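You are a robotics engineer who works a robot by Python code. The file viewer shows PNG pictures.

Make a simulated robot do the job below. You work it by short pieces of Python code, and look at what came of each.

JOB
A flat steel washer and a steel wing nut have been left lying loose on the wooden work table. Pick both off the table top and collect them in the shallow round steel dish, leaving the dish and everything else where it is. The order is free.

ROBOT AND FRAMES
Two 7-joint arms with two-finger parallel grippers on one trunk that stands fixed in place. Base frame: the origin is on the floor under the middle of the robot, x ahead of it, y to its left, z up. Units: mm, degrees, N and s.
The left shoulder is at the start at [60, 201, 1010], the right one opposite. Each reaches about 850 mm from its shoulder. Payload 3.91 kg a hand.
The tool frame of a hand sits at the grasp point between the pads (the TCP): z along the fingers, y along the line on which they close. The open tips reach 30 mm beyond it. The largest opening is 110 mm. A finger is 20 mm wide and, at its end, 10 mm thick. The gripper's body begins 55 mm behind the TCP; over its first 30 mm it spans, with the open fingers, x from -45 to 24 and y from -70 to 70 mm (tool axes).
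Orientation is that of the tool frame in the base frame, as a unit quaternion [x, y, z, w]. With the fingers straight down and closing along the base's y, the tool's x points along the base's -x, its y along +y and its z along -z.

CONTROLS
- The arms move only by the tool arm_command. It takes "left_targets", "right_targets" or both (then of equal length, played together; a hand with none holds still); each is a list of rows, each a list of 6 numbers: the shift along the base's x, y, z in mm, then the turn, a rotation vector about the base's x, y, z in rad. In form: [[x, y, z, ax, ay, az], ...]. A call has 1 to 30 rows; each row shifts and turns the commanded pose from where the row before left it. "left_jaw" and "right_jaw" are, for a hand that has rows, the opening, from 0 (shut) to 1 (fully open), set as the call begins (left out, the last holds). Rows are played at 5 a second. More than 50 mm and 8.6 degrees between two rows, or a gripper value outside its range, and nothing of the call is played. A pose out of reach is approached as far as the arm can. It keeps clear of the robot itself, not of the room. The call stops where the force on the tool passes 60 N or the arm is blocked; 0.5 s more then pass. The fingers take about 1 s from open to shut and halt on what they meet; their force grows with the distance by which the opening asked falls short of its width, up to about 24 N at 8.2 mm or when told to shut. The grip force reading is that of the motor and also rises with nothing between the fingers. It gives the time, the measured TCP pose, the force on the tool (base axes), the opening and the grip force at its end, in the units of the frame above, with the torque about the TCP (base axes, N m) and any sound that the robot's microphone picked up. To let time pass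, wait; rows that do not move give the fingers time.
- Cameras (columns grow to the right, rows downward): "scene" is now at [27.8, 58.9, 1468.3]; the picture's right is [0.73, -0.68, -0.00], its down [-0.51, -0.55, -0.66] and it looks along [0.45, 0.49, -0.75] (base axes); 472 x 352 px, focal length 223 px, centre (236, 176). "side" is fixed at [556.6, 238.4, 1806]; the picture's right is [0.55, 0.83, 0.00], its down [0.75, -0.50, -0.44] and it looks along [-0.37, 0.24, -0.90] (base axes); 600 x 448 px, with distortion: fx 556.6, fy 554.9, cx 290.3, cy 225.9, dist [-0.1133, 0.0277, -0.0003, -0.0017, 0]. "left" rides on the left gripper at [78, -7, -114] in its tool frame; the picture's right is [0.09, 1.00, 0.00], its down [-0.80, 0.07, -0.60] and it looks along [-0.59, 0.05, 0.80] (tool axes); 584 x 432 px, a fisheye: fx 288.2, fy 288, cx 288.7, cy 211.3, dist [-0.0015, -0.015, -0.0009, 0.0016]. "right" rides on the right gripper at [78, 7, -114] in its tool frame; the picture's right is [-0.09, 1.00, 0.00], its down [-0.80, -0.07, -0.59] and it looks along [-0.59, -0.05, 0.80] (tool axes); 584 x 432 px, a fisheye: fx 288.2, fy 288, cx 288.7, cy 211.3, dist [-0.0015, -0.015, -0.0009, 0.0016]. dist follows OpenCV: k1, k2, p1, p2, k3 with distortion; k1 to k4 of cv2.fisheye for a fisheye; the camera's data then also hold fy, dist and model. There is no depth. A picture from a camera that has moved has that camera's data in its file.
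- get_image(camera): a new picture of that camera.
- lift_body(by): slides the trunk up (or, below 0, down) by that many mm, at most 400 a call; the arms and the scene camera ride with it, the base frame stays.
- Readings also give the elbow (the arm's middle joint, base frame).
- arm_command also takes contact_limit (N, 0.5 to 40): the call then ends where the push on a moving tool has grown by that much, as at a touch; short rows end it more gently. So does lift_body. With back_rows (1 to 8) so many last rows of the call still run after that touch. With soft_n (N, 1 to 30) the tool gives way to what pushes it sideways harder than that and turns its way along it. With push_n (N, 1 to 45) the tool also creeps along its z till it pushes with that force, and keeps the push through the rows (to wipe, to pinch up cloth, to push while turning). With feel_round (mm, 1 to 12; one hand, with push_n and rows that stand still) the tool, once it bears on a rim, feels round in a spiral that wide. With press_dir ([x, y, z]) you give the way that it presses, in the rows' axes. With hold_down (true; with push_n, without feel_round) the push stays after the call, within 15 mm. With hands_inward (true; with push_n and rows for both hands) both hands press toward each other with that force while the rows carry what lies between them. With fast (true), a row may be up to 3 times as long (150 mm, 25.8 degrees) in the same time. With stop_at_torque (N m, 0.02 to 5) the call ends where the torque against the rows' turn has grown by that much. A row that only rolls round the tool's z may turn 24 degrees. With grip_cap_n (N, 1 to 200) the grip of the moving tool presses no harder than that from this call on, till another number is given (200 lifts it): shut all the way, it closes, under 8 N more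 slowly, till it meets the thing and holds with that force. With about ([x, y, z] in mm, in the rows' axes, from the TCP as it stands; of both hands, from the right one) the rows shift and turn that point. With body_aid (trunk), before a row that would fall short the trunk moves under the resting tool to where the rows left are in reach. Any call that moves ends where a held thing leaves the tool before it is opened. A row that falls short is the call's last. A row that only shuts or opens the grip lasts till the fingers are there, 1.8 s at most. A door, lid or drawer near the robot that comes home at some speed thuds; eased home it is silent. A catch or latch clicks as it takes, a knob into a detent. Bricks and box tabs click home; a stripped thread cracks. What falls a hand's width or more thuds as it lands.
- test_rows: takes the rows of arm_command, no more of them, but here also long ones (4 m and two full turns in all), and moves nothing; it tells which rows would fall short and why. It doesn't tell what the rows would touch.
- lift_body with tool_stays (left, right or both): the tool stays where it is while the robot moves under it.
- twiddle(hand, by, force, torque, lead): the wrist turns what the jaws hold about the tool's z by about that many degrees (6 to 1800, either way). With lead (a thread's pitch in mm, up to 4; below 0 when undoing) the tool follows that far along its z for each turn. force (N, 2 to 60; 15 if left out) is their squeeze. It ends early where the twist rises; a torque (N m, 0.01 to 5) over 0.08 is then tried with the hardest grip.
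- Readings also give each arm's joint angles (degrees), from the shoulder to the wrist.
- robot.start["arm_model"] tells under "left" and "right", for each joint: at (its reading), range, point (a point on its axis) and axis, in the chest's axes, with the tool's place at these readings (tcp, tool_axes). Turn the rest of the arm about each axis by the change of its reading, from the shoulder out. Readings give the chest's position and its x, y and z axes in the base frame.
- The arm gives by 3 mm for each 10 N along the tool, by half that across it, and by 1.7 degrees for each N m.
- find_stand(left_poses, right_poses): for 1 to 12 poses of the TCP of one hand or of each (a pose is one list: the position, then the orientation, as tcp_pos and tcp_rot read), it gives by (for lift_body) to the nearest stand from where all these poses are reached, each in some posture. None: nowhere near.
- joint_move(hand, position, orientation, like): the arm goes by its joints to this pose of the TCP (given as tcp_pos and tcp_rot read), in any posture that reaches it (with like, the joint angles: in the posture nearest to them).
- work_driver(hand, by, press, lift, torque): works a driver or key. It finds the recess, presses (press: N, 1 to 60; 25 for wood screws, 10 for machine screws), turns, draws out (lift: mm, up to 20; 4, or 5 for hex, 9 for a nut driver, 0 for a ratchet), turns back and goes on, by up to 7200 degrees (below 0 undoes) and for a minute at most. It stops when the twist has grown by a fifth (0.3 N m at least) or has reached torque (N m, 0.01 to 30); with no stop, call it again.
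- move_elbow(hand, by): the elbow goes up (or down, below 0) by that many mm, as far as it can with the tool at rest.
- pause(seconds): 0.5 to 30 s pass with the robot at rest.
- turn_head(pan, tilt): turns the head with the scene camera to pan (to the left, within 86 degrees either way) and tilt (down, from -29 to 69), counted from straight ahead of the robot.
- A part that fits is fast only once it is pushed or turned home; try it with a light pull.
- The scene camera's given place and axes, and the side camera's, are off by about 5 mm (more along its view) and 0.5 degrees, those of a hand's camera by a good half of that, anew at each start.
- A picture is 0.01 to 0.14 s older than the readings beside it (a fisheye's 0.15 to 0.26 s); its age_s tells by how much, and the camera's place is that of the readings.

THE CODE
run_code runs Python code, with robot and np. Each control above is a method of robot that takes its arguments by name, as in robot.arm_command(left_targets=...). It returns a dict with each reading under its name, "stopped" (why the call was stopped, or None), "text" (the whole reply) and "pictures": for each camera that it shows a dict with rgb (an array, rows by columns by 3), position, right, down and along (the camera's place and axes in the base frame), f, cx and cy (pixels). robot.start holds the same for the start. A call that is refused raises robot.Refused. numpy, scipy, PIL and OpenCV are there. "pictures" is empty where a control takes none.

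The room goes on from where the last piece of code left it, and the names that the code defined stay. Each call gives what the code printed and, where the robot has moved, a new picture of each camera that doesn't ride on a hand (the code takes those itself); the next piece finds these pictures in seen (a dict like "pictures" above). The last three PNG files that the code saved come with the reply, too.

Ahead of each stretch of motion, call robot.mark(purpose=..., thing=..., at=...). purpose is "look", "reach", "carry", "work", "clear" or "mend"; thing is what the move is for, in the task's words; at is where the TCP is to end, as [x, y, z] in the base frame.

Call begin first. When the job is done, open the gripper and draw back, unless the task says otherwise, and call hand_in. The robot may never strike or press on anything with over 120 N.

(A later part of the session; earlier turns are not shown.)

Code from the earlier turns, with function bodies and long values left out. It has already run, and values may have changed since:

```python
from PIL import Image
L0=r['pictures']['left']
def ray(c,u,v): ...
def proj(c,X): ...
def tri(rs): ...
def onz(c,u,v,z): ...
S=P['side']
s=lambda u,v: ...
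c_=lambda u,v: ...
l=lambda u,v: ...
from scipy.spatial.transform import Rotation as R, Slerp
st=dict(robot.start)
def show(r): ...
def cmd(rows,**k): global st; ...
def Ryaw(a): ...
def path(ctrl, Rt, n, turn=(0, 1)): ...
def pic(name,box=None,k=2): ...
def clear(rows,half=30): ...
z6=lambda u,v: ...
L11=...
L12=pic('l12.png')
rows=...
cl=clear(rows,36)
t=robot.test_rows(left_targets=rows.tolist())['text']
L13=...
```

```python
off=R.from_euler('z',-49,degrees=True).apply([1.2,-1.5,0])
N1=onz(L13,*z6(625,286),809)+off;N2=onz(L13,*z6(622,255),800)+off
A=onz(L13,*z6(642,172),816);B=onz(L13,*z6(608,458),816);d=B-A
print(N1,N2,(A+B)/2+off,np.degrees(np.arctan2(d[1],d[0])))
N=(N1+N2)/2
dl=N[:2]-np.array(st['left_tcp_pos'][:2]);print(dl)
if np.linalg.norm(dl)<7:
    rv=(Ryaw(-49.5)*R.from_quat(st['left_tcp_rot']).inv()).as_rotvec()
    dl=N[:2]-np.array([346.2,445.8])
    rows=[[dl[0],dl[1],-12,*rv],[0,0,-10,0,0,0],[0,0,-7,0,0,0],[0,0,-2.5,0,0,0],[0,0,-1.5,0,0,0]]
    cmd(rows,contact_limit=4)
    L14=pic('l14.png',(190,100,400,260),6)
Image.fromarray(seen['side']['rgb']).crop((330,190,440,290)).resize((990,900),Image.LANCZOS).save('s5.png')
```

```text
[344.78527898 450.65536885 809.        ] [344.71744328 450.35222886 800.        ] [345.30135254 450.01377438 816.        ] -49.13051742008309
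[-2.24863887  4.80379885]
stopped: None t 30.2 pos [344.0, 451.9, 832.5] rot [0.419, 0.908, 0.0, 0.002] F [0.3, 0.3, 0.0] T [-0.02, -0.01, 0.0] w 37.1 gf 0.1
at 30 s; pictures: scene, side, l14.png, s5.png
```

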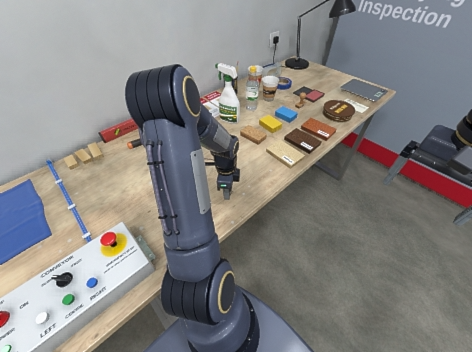

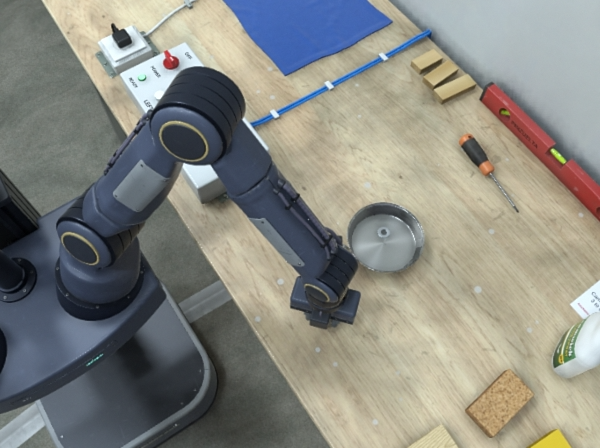

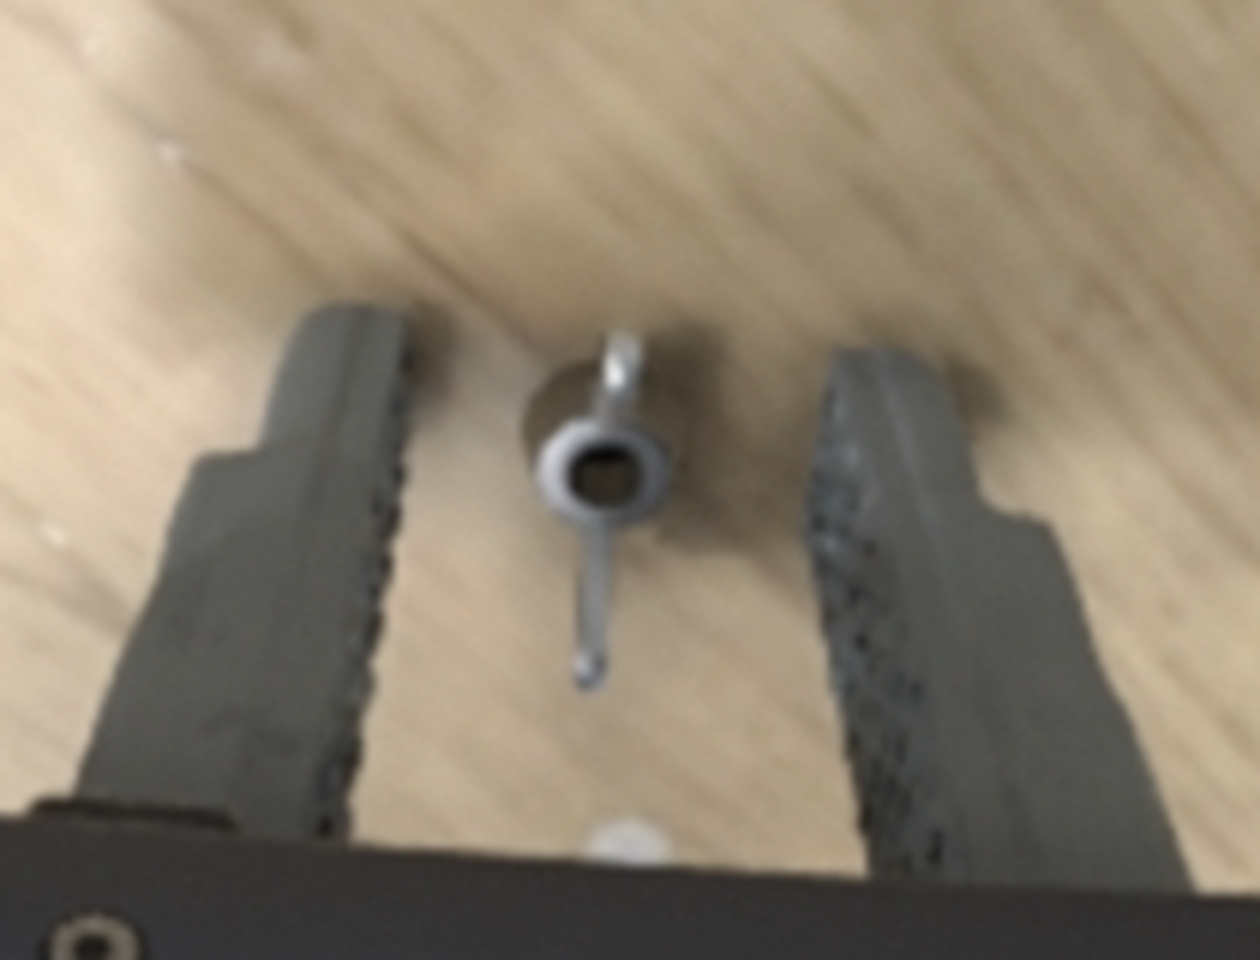

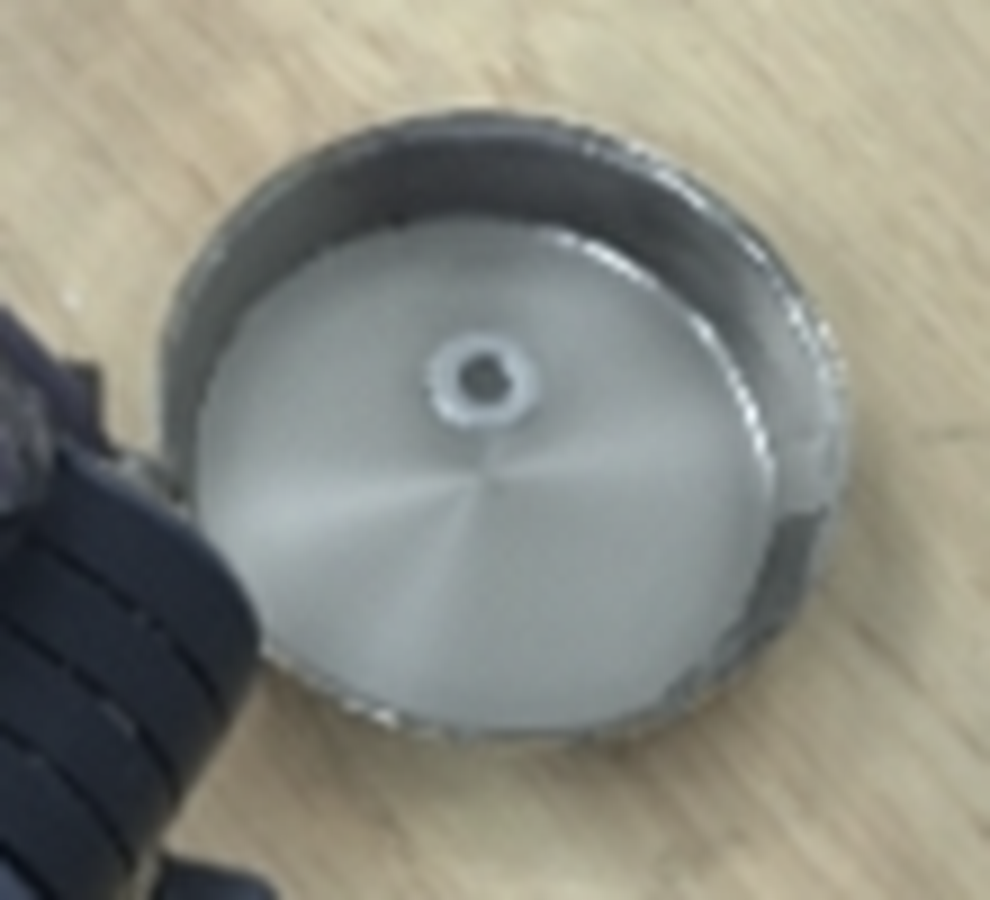

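```python
print('dish floor',tri([ray(L12,*l(534,381)),ray(L0,*l(758,331)),ray(S,*s(672,412))]))
print('washer',tri([ray(L12,*l(584,339)),ray(seen['side'],330+484/9-.5,190+380/9-.5)]))
cmd([[0,-0.5,-2,0,0,0]]+[[0]*6]*6,left_jaw=0,grip_cap_n=8)
L15=pic('l15.png',(190,100,400,260),6)
if 9<st['left_grip_width']<18:
    robot.mark(purpose='carry',thing='steel wing nut',at=[297,617,844])
    cmd([[0,0,d,0,0,0] for d in (1.5,2.5,3,3)])
    L16=pic('l16.png',(190,100,400,260),6)
```

```text
dish floor (array([283.7892508 , 641.26383504, 814.85156141]), [0.5, 1.7, 2.2])
washer (array([266.61521511, 653.1227128 , 816.51368276]), [2.3, 2.3])
stopped: None t 32.1 pos [345.0, 449.7, 829.1] rot [0.419, 0.908, 0.002, 0.002] F [-0.3, -0.5, -0.4] T [0.04, -0.04, 0.04] w 13.3 gf 0.1
stopped: None t 33.5 pos [346.2, 450.0, 839.2] rot [0.419, 0.908, 0.001, 0.001] F [0.0, 0.1, 0.0] T [0.03, 0.0, -0.01] w 12.2 gf 9.3
at 33 s; pictures: scene, side, l15.png, l16.png
```

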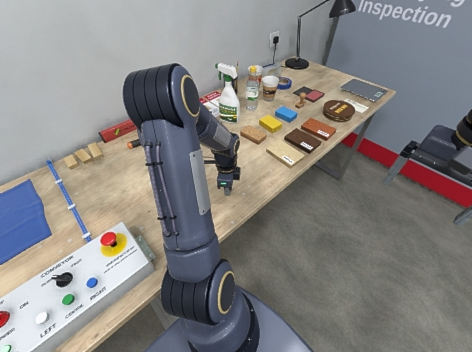

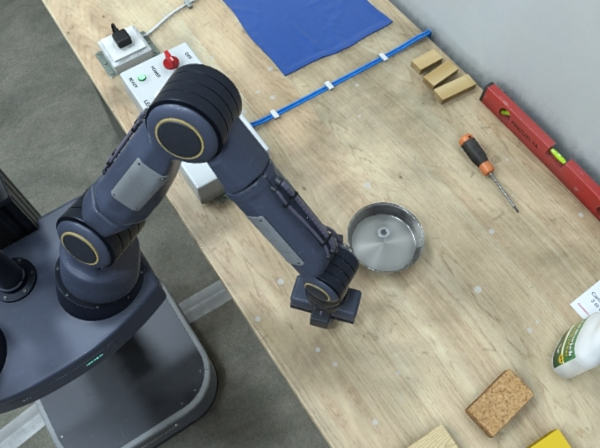

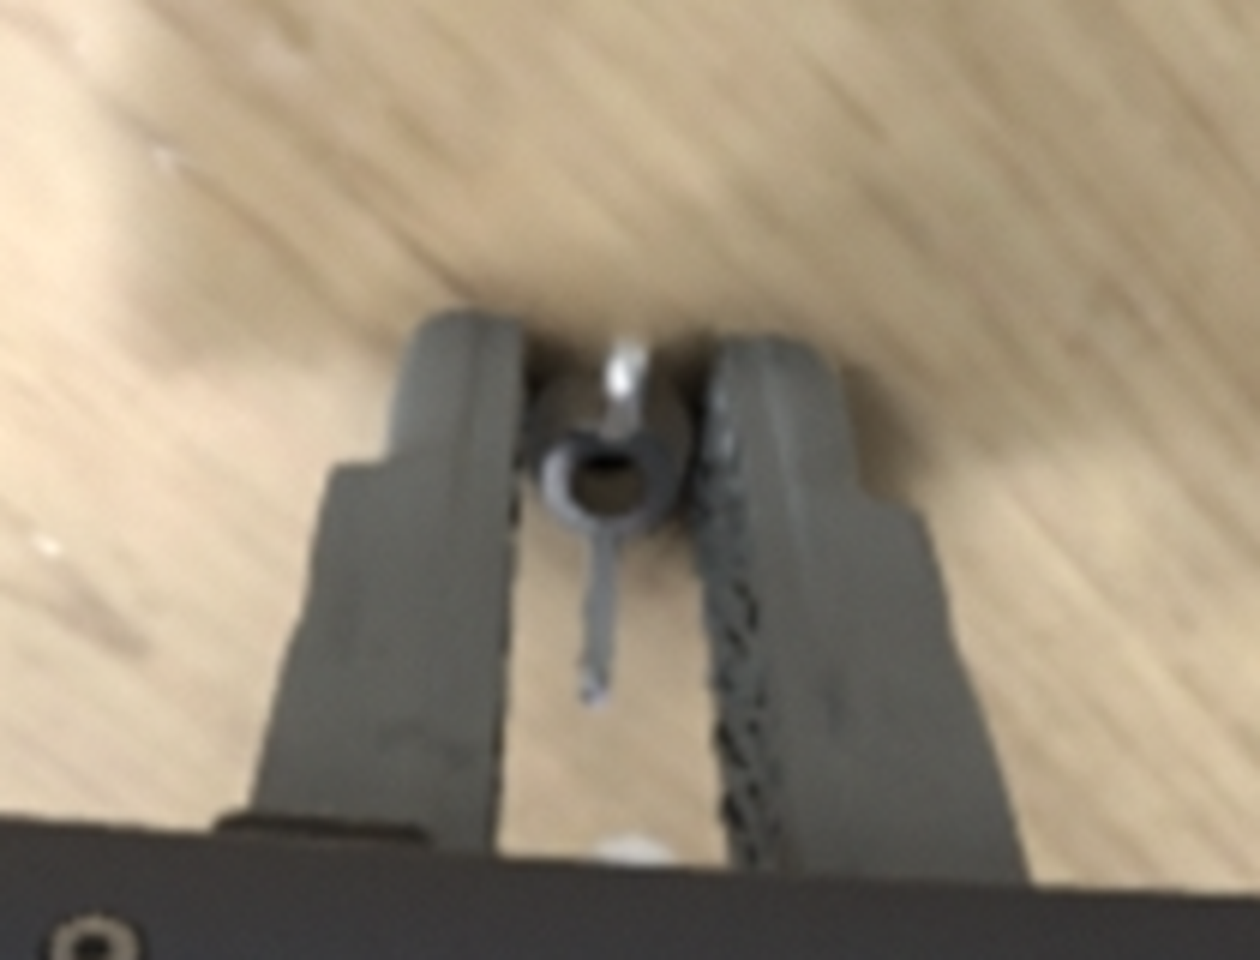

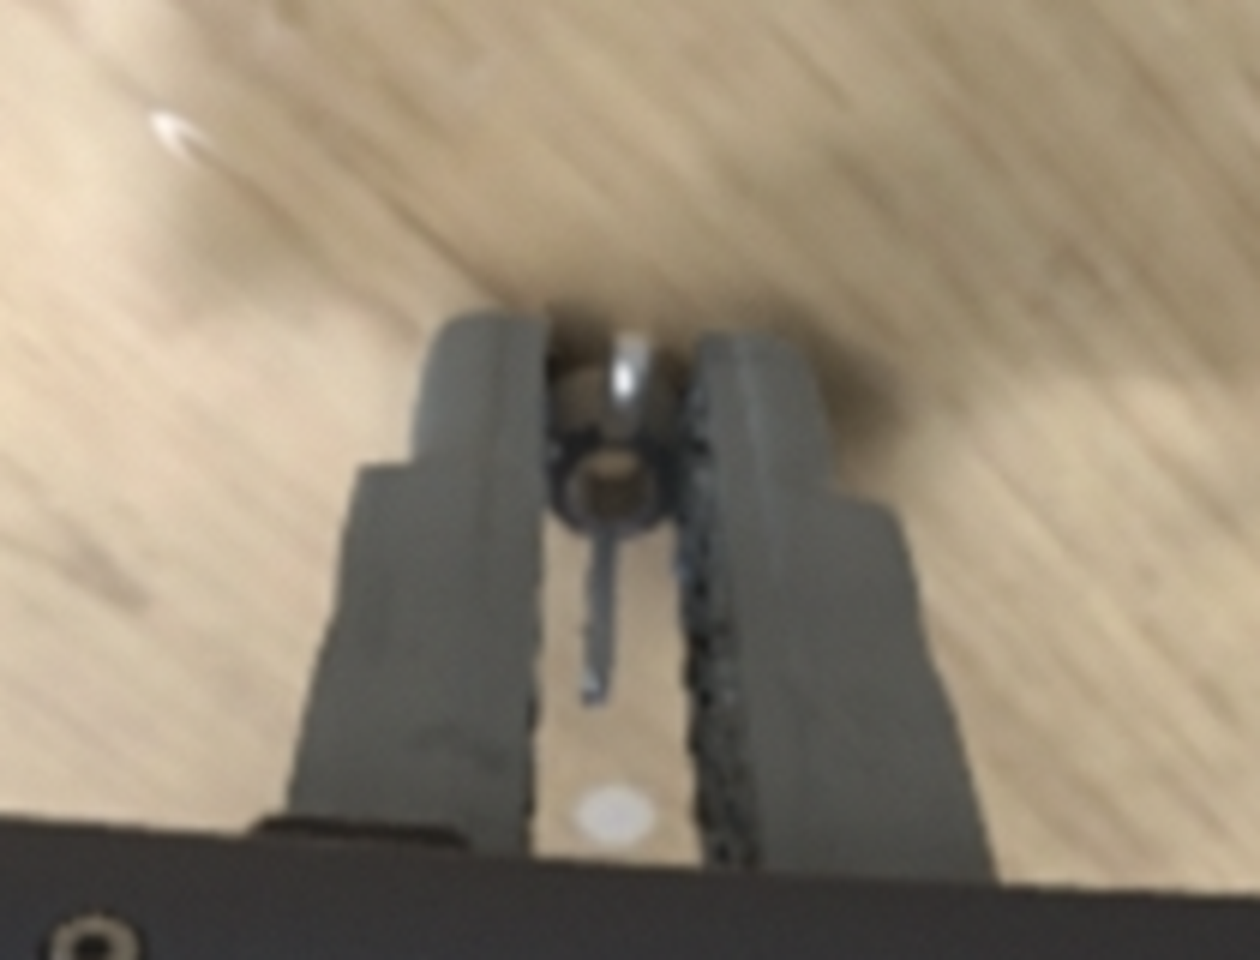

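```python
rows=path([[346,450,895],[340,470,900],[297,617,912],[297,617,895],[297,617,853]],Ryaw(-49.5),16)
cl=clear(rows,27);print(cl)
t=robot.test_rows(left_targets=rows.tolist())['text'];print(t)
if cl>12 and 'every row' in t:
    cmd(rows)
    if st['stopped'] is None:
        cmd([[0,0,-d,0,0,0] for d in (4,2.5,1.5,1,1,1,1)],contact_limit=2.5)
    L17=pic('l17.png')
```

```text
[[346.0, 450.0, 845.0, 200.0], [346.0, 451.0, 853.0, 199.0], [345.0, 454.0, 865.0, 196.0], [343.0, 462.0, 877.0, 188.0], [339.0, 475.0, 886.0, 173.0], [334.0, 492.0, 892.0, 156.0], [328.0, 511.0, 896.0, 136.0], [322.0, 531.0, 898.0, 115.0], [316.0, 551.0, 899.0, 94.0], [311.0, 571.0, 898.0, 74.0], [305.0, 588.0, 895.0, 55.0], [301.0, 604.0, 889.0, 40.0], [298.0, 613.0, 878.0, 30.0], [297.0, 616.0, 867.0, 26.0], [297.0, 617.0, 858.0, 26.0], [297.0, 617.0, 853.0, 26.0]]
24.87508922736731
every row is in reach
stopped: None t 37.2 pos [294.6, 617.8, 853.0] rot [0.42, 0.908, -0.001, 0.001] F [0.4, 0.1, -0.1] T [-0.02, -0.02, -0.03] w 12.2 gf 8.6
stopped: stopped in row 7 (left hand): the force on the tool changed by as much as was asked; the commanded pose now lies on the row's line, as far along as the tool got t 39.2 pos [295.7, 618.7, 844.6] rot [0.42, 0.908, -0.001, 0.001] F [0.1, -0.1, -0.1] T [0.0, -0.03, -0.01] w 12.2 gf 9.3
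at 39 s; pictures: scene, side, l17.png
```

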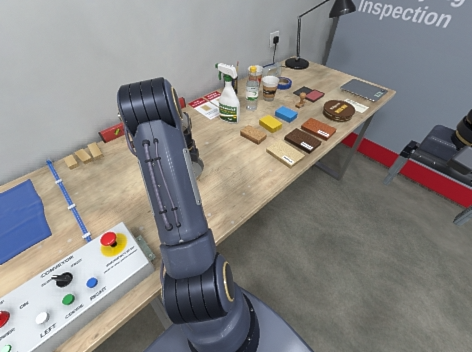

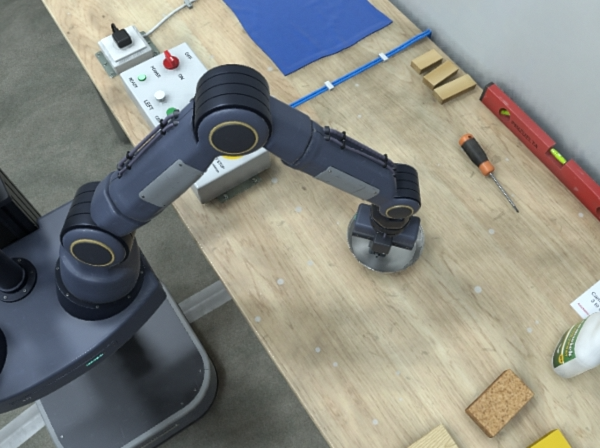

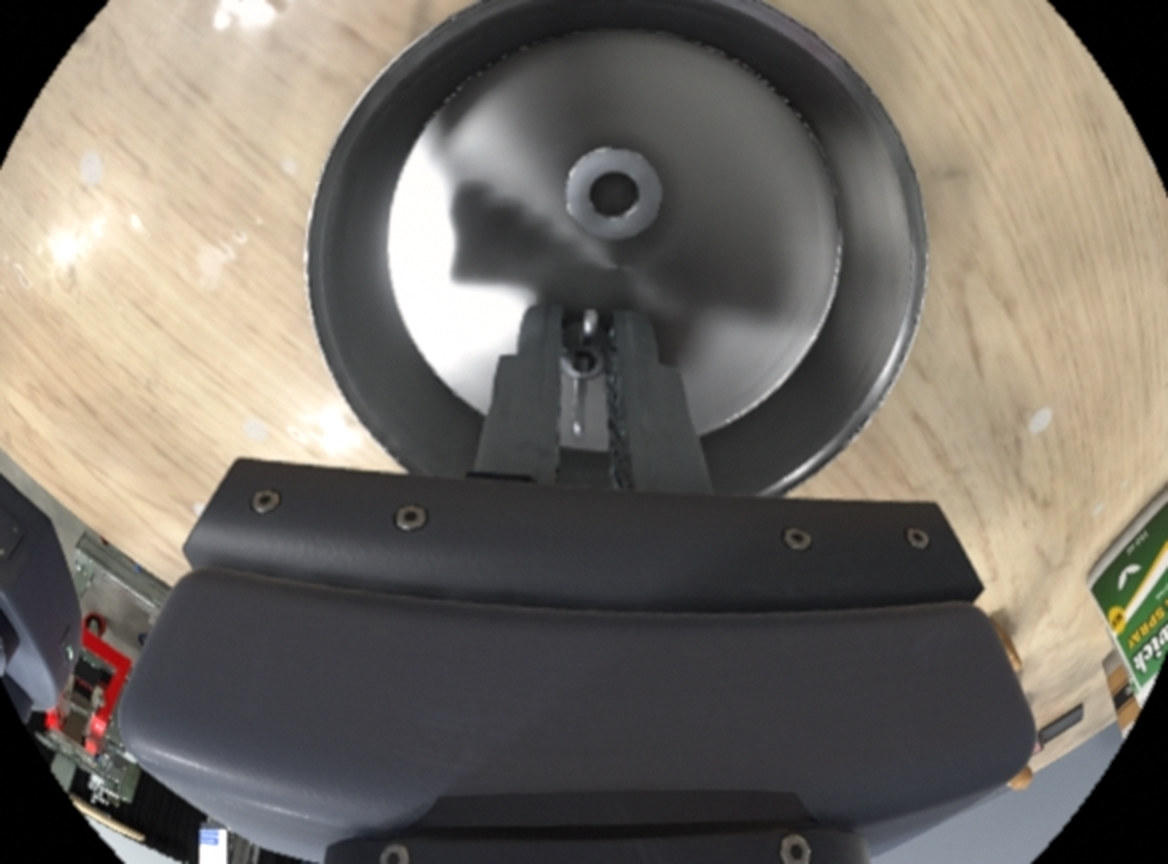

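```python
robot.mark(purpose='clear',thing='steel wing nut',at=[260,570,1010])
cmd([[0]*6],left_jaw=0.3)
rows=path([[295.7,618.7,930],[295.7,618.7,950],[260,570,1010]],Ryaw(-49.5),10)
cmd(rows)
L18=pic('l18.png',(190,100,450,280),5)
S9=robot.get_image(camera='side')['pictures']['side']
C9=robot.get_image(camera='scene')['pictures']['scene']
a=np.hstack([c['rgb'][190:290,330:440] for c in (S,S9)])
Image.fromarray(a).resize((a.shape[1]*7,a.shape[0]*7),Image.LANCZOS).save('cmp.png')
```

```text
stopped: None t 39.9 pos [295.7, 618.5, 844.7] rot [0.42, 0.908, -0.001, 0.001] F [-0.3, -0.3, -0.2] T [0.03, 0.0, -0.01] w 33.3 gf 0.0
stopped: None t 42.3 pos [258.5, 567.9, 1010.2] rot [0.42, 0.908, 0.002, 0.0] F [0.2, 0.0, 0.3] T [0.01, 0.02, 0.04] w 33.3 gf 0.0
at 42 s; pictures: scene, side, l18.png, cmp.png
```

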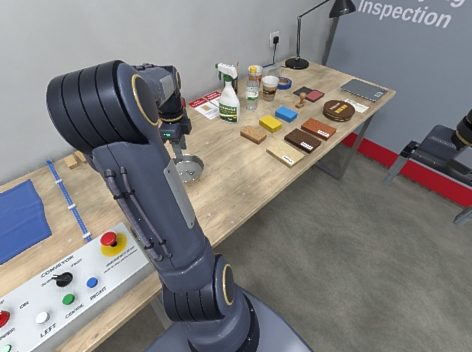

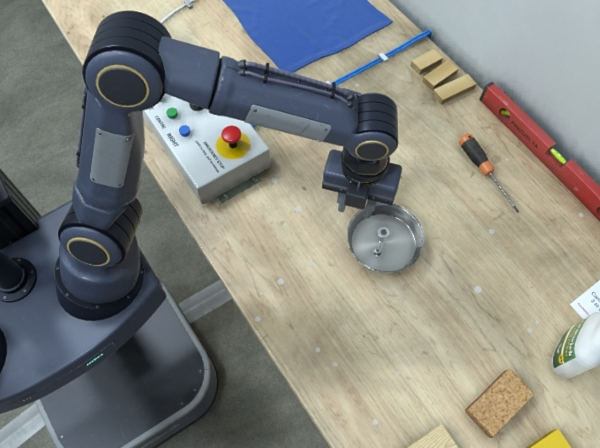

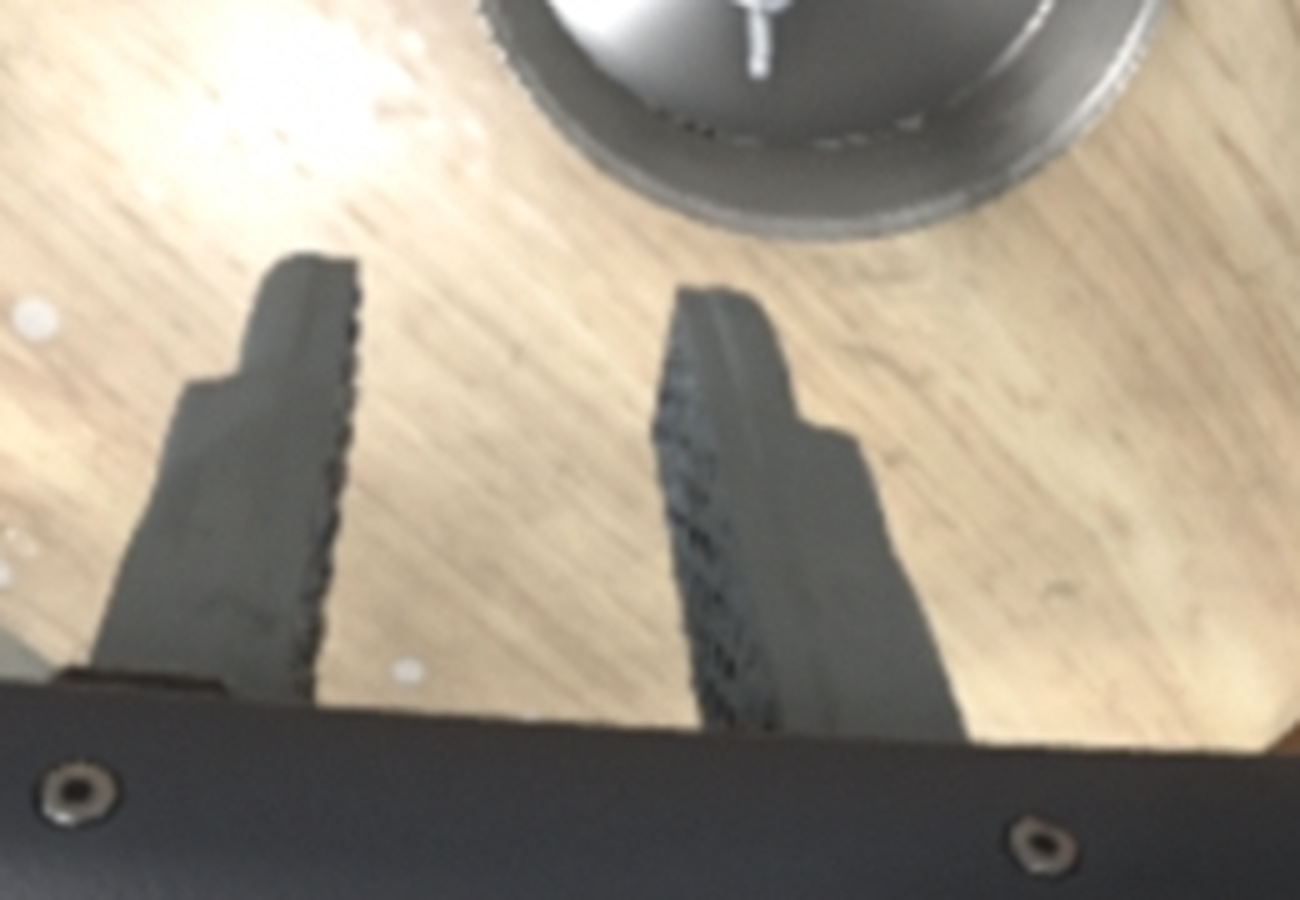

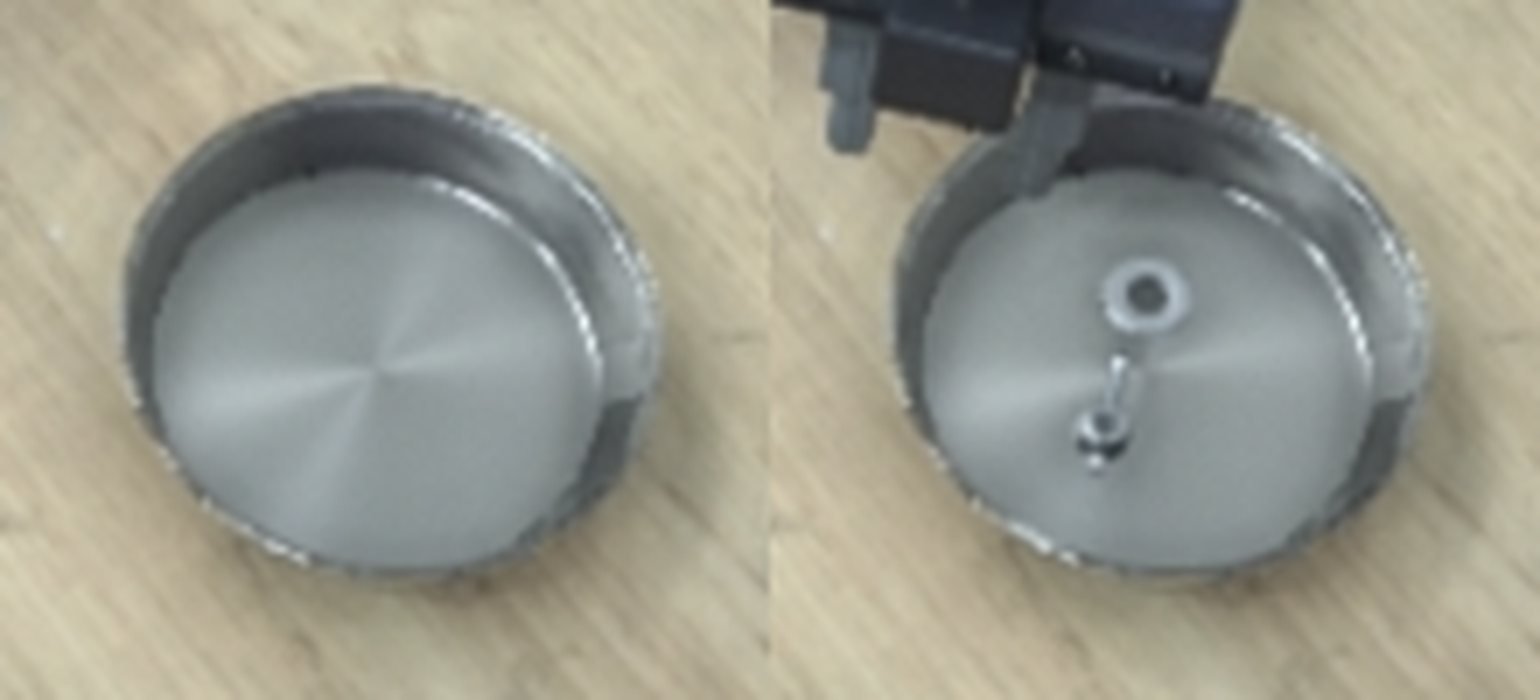

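Request:
hand_in()

```text
Handed in.
```

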